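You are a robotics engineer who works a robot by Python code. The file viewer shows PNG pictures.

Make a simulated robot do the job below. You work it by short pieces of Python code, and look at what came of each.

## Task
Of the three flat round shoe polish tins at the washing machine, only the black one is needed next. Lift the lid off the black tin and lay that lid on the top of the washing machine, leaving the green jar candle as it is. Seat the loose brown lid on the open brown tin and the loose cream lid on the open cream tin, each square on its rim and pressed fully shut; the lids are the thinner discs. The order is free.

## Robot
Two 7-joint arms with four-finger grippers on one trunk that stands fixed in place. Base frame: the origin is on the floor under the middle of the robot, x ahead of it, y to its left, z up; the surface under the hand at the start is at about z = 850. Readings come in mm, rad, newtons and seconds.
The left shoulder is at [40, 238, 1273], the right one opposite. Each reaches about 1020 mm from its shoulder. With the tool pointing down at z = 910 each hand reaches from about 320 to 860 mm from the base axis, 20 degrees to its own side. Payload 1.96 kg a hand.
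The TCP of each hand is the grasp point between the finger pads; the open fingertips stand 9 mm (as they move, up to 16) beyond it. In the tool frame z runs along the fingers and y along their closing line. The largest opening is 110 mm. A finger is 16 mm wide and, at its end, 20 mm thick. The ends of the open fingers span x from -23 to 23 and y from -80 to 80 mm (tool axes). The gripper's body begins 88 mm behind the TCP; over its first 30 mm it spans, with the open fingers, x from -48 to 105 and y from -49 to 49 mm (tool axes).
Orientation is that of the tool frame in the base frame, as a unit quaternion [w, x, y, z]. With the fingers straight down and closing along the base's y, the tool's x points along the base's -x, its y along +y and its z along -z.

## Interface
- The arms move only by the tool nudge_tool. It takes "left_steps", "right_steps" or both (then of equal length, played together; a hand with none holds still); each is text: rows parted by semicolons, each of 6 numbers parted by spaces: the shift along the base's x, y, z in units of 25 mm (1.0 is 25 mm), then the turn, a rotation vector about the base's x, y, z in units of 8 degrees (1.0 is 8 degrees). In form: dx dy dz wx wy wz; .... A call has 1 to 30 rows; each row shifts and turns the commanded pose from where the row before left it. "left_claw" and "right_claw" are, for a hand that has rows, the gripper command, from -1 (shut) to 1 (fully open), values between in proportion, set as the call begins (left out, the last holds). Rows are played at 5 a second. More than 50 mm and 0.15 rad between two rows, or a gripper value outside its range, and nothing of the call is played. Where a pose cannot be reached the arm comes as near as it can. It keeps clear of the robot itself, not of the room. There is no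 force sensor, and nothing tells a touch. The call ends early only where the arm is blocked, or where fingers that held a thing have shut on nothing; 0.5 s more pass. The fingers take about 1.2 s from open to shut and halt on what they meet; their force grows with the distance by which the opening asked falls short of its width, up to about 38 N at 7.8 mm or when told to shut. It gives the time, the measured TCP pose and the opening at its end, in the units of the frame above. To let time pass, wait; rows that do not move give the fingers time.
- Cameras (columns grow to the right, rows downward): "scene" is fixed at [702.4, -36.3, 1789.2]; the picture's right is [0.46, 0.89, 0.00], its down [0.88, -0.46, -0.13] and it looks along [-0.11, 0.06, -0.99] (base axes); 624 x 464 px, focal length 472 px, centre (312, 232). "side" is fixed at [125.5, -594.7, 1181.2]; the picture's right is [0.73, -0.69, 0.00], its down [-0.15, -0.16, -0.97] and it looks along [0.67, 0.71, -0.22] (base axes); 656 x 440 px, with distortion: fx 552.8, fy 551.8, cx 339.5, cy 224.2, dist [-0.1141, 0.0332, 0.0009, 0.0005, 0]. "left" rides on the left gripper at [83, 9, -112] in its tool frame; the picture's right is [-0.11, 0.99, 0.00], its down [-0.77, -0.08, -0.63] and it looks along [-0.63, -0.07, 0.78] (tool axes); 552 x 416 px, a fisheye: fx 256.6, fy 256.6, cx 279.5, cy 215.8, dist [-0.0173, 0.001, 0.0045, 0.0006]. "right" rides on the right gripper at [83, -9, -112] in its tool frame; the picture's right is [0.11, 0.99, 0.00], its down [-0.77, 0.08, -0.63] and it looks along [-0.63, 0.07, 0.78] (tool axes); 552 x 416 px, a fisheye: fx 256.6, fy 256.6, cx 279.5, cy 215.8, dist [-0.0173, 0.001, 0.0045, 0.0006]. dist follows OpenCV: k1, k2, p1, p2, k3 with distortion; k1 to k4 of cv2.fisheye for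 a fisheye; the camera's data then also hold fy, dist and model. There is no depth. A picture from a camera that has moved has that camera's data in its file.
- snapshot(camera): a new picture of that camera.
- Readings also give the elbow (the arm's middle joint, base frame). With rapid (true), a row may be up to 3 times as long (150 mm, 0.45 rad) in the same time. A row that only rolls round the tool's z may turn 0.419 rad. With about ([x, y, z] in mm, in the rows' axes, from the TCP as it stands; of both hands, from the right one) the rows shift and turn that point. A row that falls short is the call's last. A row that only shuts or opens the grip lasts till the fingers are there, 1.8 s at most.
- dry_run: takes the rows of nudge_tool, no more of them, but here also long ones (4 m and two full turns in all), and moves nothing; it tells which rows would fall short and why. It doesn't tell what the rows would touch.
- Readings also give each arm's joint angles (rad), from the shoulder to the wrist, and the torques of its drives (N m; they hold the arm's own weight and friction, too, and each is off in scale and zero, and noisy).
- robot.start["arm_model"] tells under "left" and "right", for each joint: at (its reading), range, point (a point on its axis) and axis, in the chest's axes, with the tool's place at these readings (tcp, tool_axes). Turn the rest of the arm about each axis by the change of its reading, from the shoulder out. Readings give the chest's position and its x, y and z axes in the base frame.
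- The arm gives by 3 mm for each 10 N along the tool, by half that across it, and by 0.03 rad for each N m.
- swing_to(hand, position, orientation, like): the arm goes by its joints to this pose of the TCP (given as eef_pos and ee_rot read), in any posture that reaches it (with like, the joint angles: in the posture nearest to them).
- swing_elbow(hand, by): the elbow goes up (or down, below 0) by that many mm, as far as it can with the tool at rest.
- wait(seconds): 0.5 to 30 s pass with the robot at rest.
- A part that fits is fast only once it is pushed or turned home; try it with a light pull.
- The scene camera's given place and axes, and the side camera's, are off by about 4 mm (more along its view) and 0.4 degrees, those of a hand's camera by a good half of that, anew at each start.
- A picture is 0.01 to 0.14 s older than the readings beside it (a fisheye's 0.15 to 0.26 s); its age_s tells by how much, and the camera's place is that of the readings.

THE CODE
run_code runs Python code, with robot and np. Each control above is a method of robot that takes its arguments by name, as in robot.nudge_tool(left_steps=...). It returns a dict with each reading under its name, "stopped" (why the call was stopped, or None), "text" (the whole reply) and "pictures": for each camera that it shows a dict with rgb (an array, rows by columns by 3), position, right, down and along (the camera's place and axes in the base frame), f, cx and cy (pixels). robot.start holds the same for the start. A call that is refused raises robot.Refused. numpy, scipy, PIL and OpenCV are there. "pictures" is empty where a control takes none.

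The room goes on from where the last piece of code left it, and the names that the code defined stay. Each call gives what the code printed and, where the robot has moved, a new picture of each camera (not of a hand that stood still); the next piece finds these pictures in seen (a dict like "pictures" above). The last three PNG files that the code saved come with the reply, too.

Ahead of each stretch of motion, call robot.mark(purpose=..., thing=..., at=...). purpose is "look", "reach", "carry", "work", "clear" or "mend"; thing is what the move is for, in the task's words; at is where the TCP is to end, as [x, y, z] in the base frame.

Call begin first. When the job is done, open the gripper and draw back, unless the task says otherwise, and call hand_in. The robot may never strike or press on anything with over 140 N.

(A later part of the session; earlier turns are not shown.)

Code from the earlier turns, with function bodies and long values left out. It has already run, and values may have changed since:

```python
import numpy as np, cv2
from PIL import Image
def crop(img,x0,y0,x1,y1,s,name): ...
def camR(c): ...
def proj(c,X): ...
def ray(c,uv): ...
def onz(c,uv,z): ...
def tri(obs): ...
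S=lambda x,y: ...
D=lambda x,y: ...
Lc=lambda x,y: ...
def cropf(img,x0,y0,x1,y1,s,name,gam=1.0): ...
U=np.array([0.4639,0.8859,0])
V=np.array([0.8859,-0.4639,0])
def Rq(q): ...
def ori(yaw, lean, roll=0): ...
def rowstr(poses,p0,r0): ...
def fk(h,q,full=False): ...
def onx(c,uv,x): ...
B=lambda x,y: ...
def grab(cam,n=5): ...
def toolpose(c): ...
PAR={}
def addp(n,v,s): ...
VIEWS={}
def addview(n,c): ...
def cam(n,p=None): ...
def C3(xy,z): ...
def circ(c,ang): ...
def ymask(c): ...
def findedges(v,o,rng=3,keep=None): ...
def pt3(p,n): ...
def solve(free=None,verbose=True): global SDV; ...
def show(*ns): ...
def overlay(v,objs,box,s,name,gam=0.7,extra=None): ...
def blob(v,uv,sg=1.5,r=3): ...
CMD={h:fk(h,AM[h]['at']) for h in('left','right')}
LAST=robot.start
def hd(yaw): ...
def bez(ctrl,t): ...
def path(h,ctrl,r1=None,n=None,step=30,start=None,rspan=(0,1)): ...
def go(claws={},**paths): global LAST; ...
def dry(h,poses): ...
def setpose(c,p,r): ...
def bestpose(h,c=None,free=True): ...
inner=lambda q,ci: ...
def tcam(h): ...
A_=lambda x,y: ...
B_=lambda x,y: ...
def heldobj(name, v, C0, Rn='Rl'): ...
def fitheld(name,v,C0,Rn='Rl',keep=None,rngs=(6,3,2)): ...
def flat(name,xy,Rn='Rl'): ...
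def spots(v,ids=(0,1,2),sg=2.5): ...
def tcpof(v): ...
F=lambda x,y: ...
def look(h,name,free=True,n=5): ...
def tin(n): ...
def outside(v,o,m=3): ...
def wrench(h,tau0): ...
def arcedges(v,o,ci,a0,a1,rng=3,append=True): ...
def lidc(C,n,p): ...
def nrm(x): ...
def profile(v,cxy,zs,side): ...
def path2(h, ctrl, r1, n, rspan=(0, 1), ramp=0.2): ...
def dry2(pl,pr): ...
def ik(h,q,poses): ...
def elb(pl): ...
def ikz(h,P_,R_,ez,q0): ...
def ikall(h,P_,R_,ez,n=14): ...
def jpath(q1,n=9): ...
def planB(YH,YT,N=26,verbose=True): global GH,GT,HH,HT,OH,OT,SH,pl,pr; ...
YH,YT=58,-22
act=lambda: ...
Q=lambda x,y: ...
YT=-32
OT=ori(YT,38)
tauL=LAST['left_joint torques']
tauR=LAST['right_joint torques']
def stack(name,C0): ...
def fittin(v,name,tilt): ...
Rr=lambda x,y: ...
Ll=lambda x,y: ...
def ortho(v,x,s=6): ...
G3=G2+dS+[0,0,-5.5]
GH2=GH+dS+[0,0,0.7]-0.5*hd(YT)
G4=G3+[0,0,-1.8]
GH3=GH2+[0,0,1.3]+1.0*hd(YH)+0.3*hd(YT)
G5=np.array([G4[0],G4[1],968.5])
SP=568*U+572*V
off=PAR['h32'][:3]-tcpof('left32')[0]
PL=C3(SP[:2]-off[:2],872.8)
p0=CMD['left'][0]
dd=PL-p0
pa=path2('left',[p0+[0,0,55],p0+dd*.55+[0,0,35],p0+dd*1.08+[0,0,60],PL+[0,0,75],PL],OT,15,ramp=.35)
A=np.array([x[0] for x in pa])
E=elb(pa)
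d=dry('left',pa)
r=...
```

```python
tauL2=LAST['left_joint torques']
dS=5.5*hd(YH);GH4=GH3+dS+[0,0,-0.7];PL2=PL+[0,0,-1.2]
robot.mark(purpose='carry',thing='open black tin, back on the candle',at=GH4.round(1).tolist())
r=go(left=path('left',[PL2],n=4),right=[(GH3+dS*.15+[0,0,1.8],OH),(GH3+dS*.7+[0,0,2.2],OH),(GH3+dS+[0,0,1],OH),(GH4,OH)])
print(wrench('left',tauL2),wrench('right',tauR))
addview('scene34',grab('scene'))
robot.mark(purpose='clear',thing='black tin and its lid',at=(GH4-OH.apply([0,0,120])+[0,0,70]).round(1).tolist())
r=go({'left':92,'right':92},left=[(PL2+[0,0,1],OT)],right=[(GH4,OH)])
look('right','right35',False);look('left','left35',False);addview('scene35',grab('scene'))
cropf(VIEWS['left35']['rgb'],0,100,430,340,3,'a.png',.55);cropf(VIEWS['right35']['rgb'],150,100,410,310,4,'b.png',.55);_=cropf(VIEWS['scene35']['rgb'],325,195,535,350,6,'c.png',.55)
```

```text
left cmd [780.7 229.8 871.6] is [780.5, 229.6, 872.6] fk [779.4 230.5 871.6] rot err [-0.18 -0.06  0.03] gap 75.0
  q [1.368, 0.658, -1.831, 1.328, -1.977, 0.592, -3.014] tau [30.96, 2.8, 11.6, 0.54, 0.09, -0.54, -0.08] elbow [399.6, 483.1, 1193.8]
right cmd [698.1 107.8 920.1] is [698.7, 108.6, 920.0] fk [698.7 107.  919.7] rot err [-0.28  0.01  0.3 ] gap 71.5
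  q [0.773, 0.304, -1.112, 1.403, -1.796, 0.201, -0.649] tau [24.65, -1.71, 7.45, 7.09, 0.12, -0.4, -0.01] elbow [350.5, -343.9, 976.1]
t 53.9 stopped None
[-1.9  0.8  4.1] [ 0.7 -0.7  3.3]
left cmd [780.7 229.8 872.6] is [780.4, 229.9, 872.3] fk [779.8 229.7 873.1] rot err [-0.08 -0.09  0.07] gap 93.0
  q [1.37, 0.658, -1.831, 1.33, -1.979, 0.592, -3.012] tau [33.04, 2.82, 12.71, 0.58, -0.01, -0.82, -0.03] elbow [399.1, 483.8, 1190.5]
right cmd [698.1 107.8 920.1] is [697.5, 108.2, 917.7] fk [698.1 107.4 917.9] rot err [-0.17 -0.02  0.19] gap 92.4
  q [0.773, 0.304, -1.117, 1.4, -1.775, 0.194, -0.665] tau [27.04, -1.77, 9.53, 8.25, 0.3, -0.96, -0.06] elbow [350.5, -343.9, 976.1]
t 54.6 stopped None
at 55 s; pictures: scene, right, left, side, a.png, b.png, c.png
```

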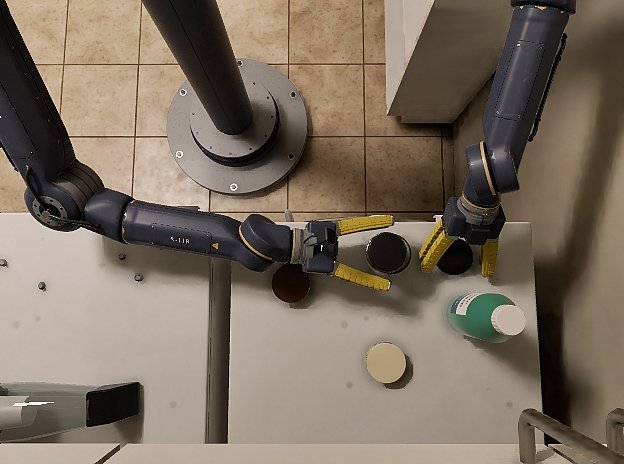

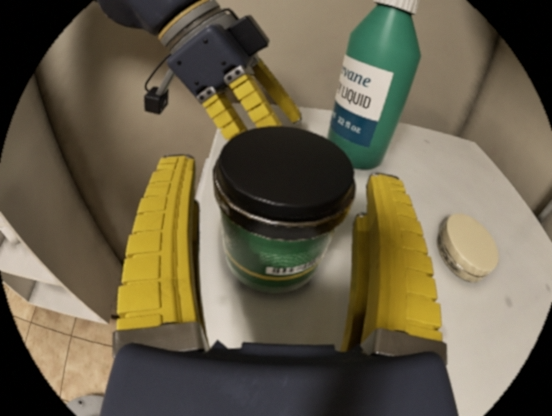

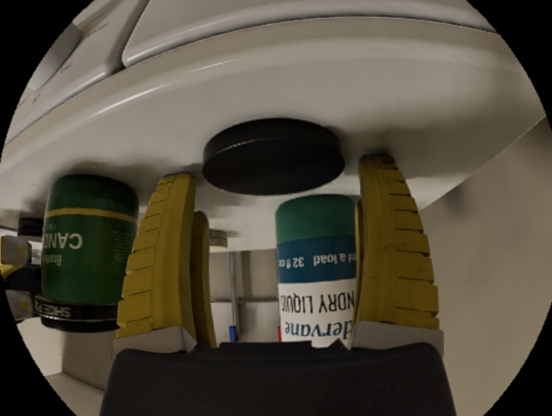

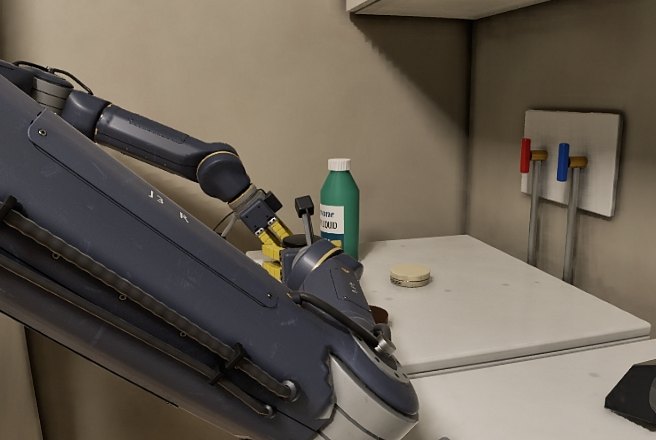

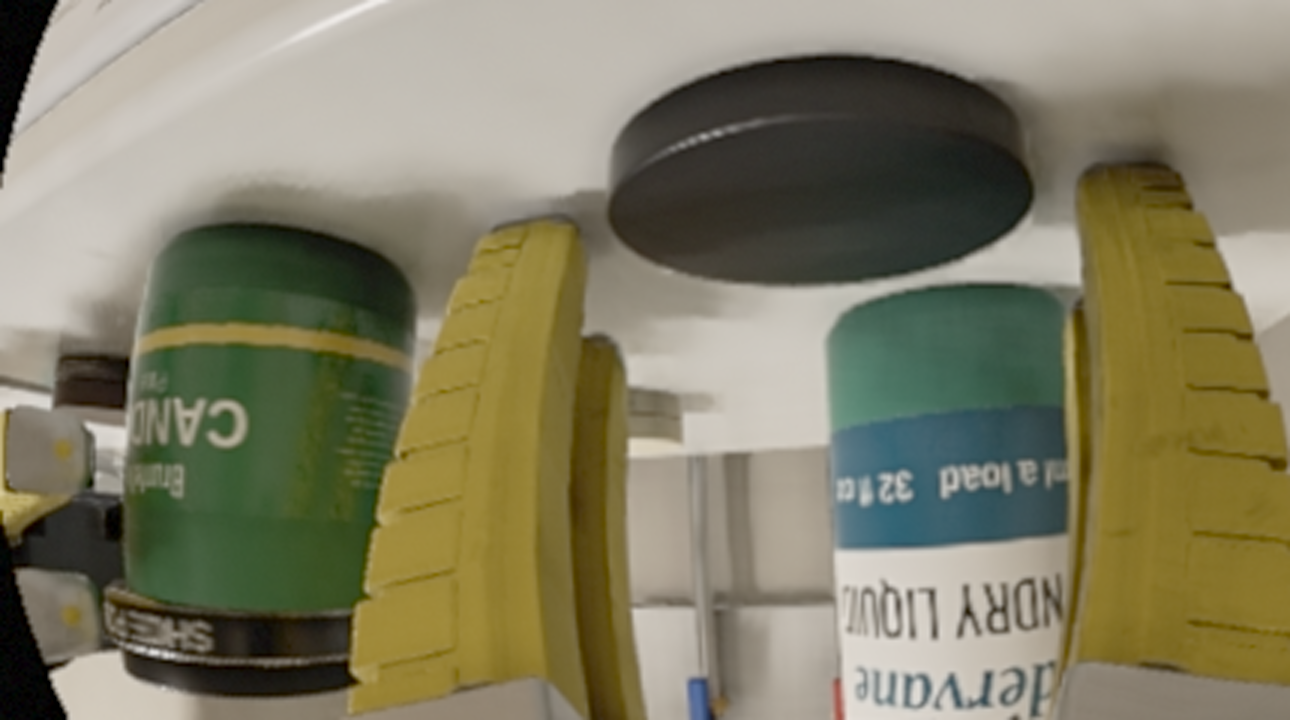

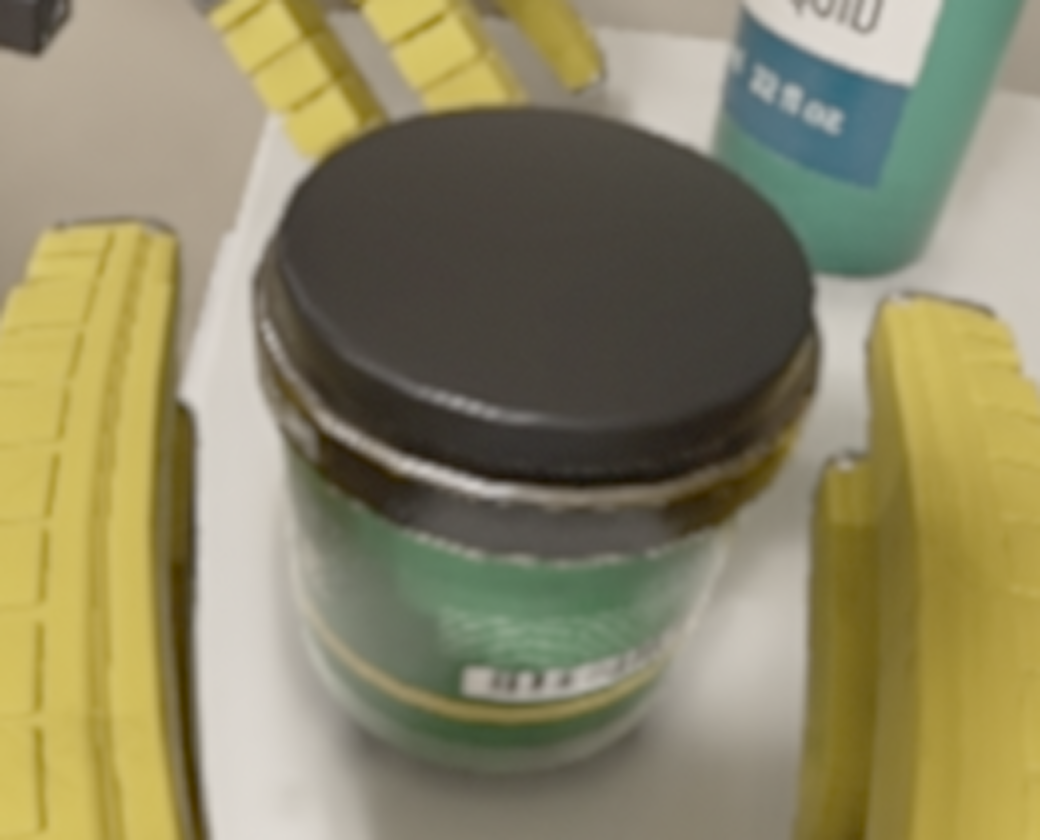

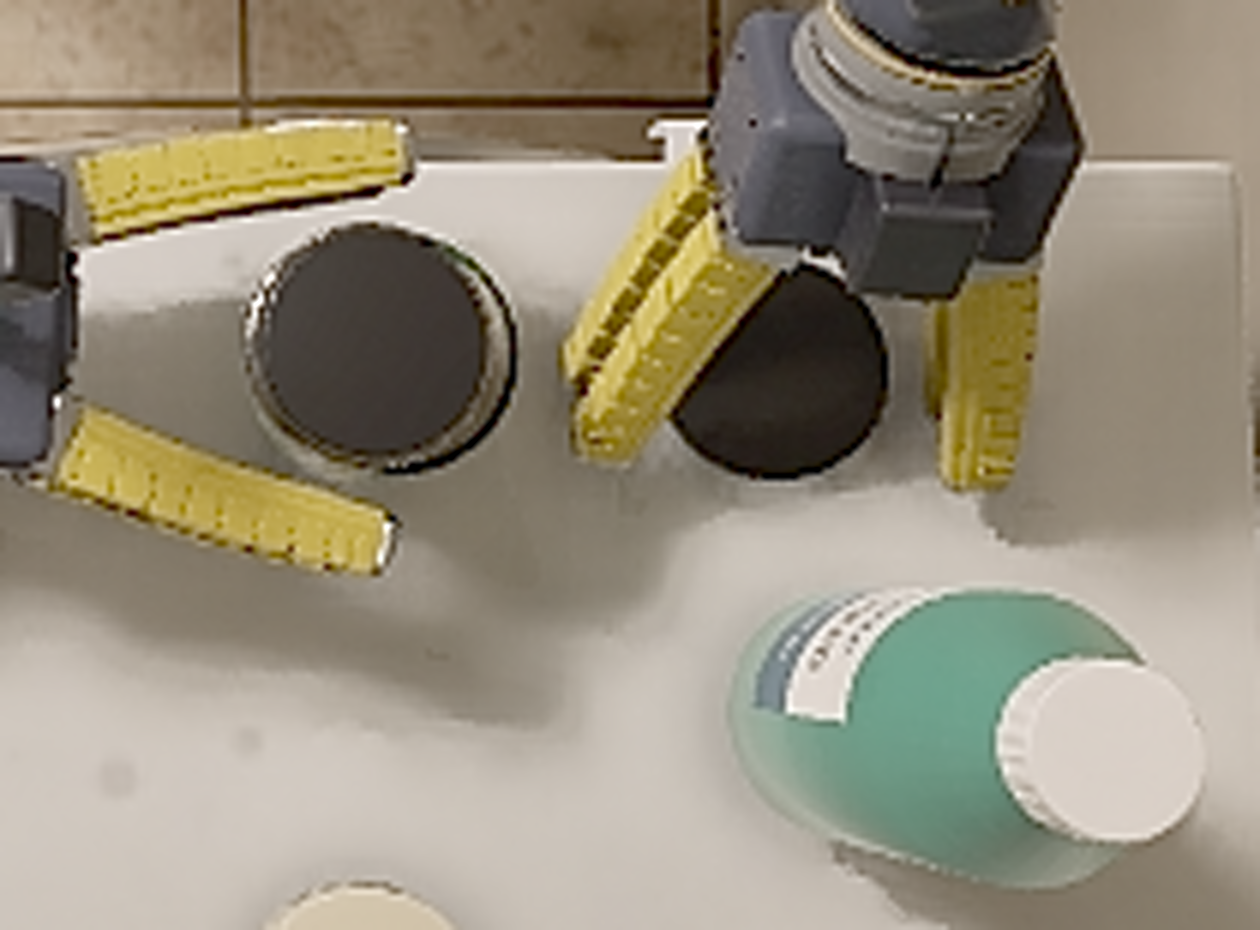

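```python
pL=CMD['left'][0];pR=CMD['right'][0]
EL=pL+[0,0,185]-25*V-25*U;ER=pR-95*hd(YH)+[0,0,160]
pl=path('left',[pL+[0,0,90]-22*V,EL],n=8);pr=path('right',[pR-70*hd(YH)+[0,0,35],ER],n=8)
E=elb(pl);print(E[:,:5]);d=dry2(pl,pr);print(d)
if d.startswith('every') and E[:,4].min()>85:
    robot.mark(purpose='clear',thing='black tin and its lid',at=ER.round(1).tolist())
    r=go({'left':110,'right':110},left=pl,right=pr)
    addview('scene36',grab('scene'));addview('side36',grab('side'));look('right','right36');look('left','left36')
    Image.fromarray(np.hstack([cropf(VIEWS[v]['rgb'],250,215,540,440,3,None,.7) for v in('scene0','scene36')])).save('a.png')
    cropf(VIEWS['side36']['rgb'],260,210,460,350,7,'b.png',.55);_=cropf(VIEWS['right36']['rgb'],160,100,520,360,4,'c.png',.6)
```

```text
[[ 400.  486. 1197.  616.  129.]
 [ 397.  495. 1210.  622.  122.]
 [ 392.  505. 1228.  629.  113.]
 [ 387.  513. 1249.  634.  105.]
 [ 383.  519. 1268.  638.   99.]
 [ 381.  522. 1285.  639.   95.]
 [ 379.  523. 1297.  640.   93.]
 [ 379.  523. 1301.  639.   93.]]
every row is in reach
left cmd [ 746.9  219.3 1057.6] is [746.4, 218.9, 1058.8] fk [ 747.   218.9 1058.6] rot err [-0.12 -0.08  0.17] gap 109.8
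  q [1.674, 0.771, -1.826, 1.63, -1.993, 0.881, -2.96] tau [31.2, -0.88, 14.12, -0.85, -0.07, -0.73, -0.02] elbow [376.0, 522.6, 1298.9]
right cmd [ 647.7   27.2 1080.1] is [647.5, 25.4, 1078.6] fk [ 647.3   26.6 1079.1] rot err [-0.22  0.04  0.  ] gap 109.7
  q [0.735, 0.471, -0.813, 1.892, -2.342, 0.661, -0.227] tau [24.37, 2.22, 9.27, 6.76, 0.17, -1.16, -0.05] elbow [329.1, -416.6, 986.3]
t 56.7 stopped None
at 57 s; pictures: scene, right, left, side, a.png, b.png, c.png
```

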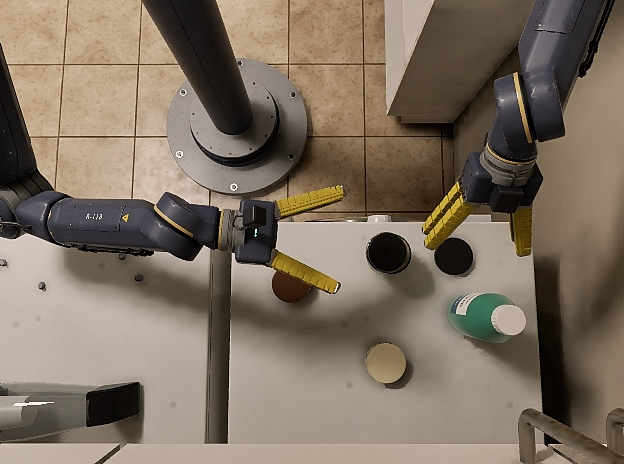

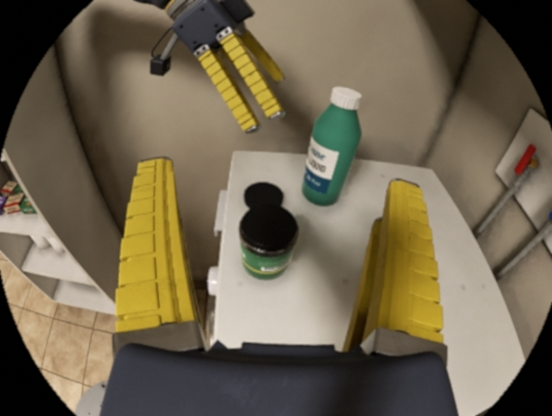

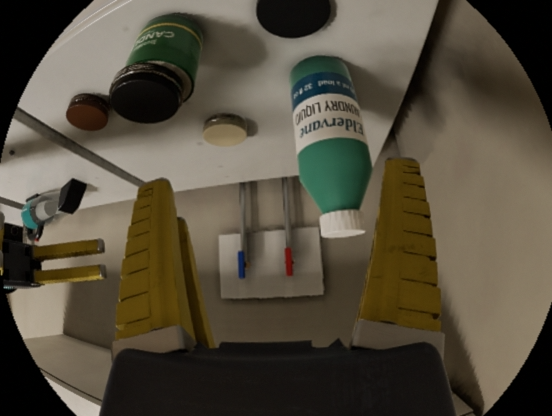

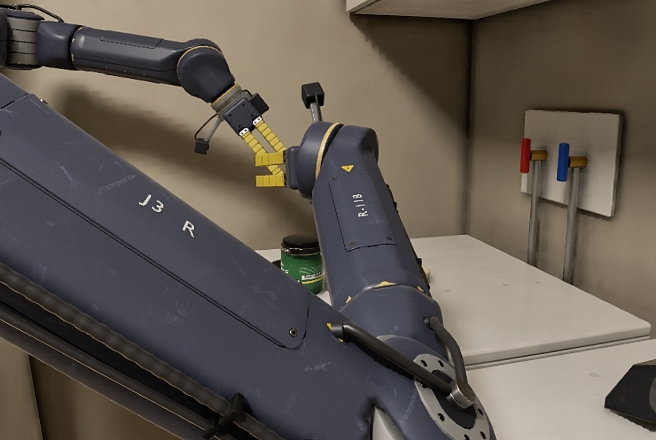

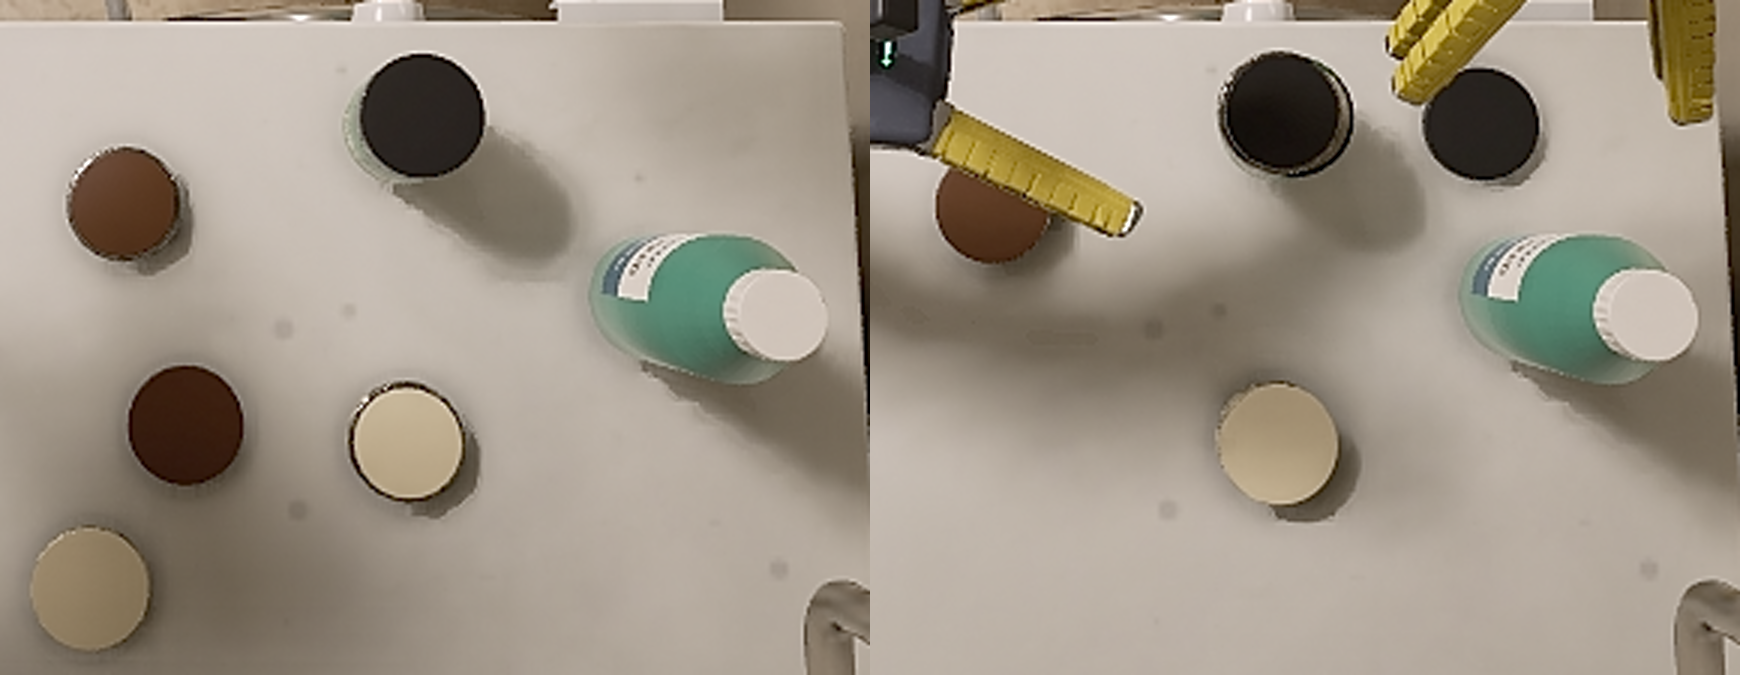

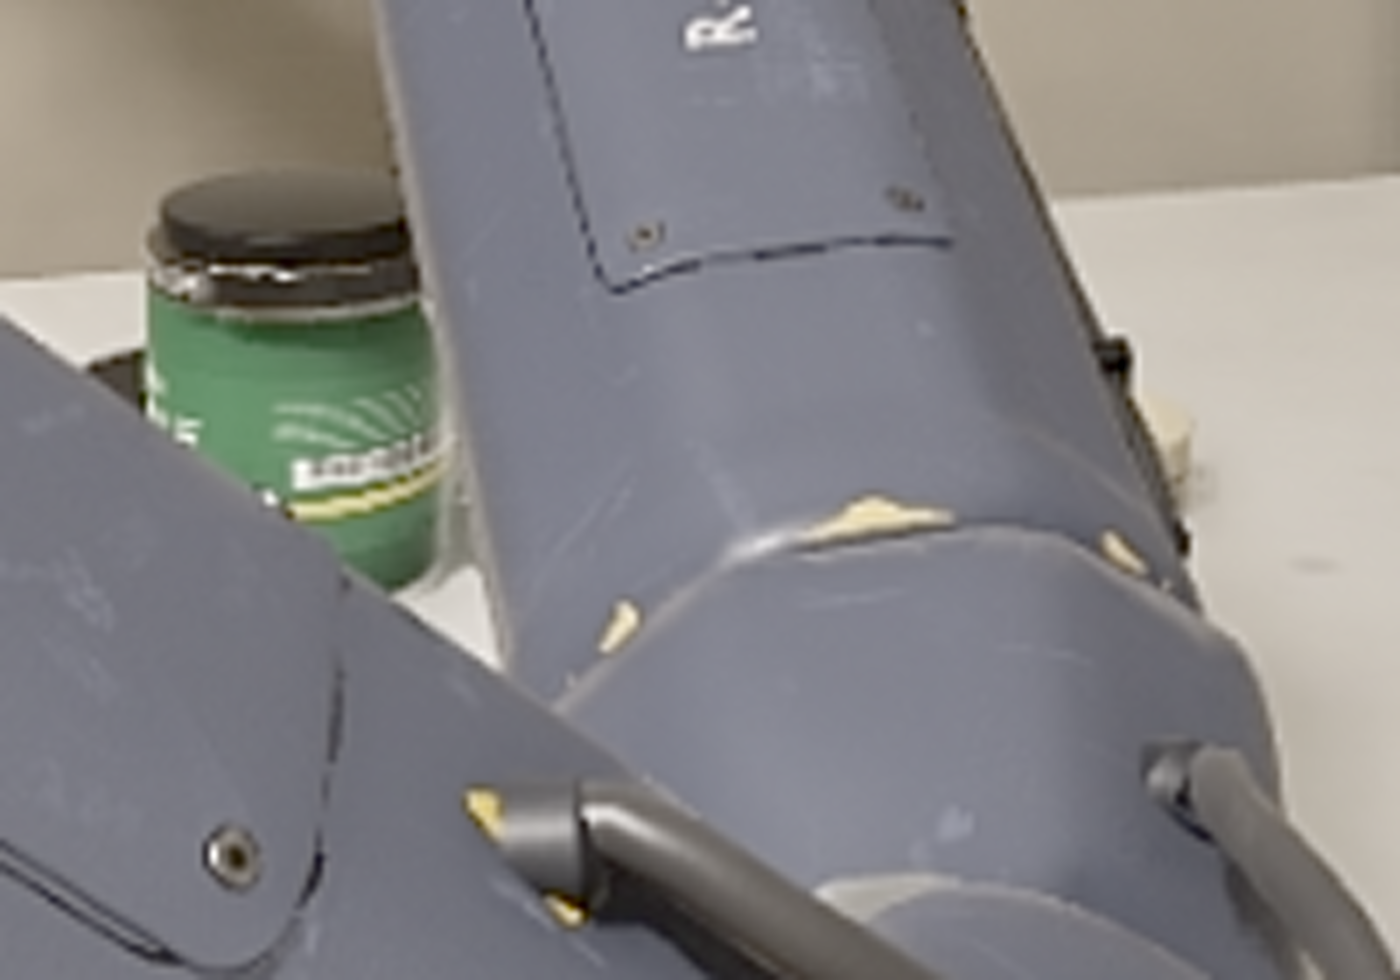

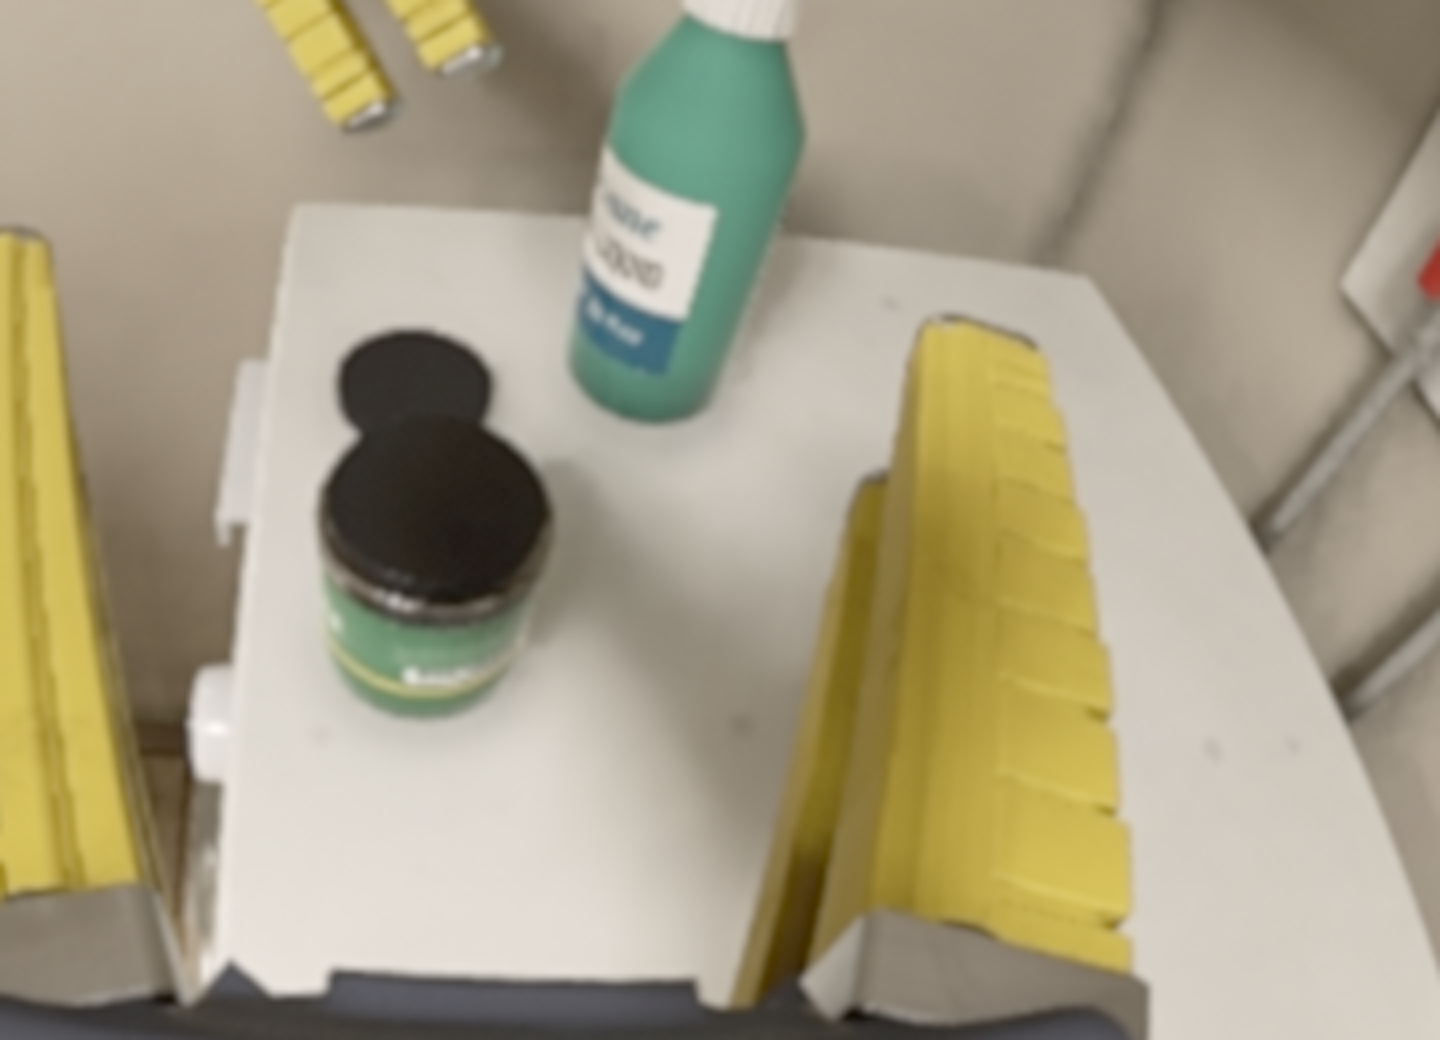

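Request:
hand_in()

```text
Handed in.
```

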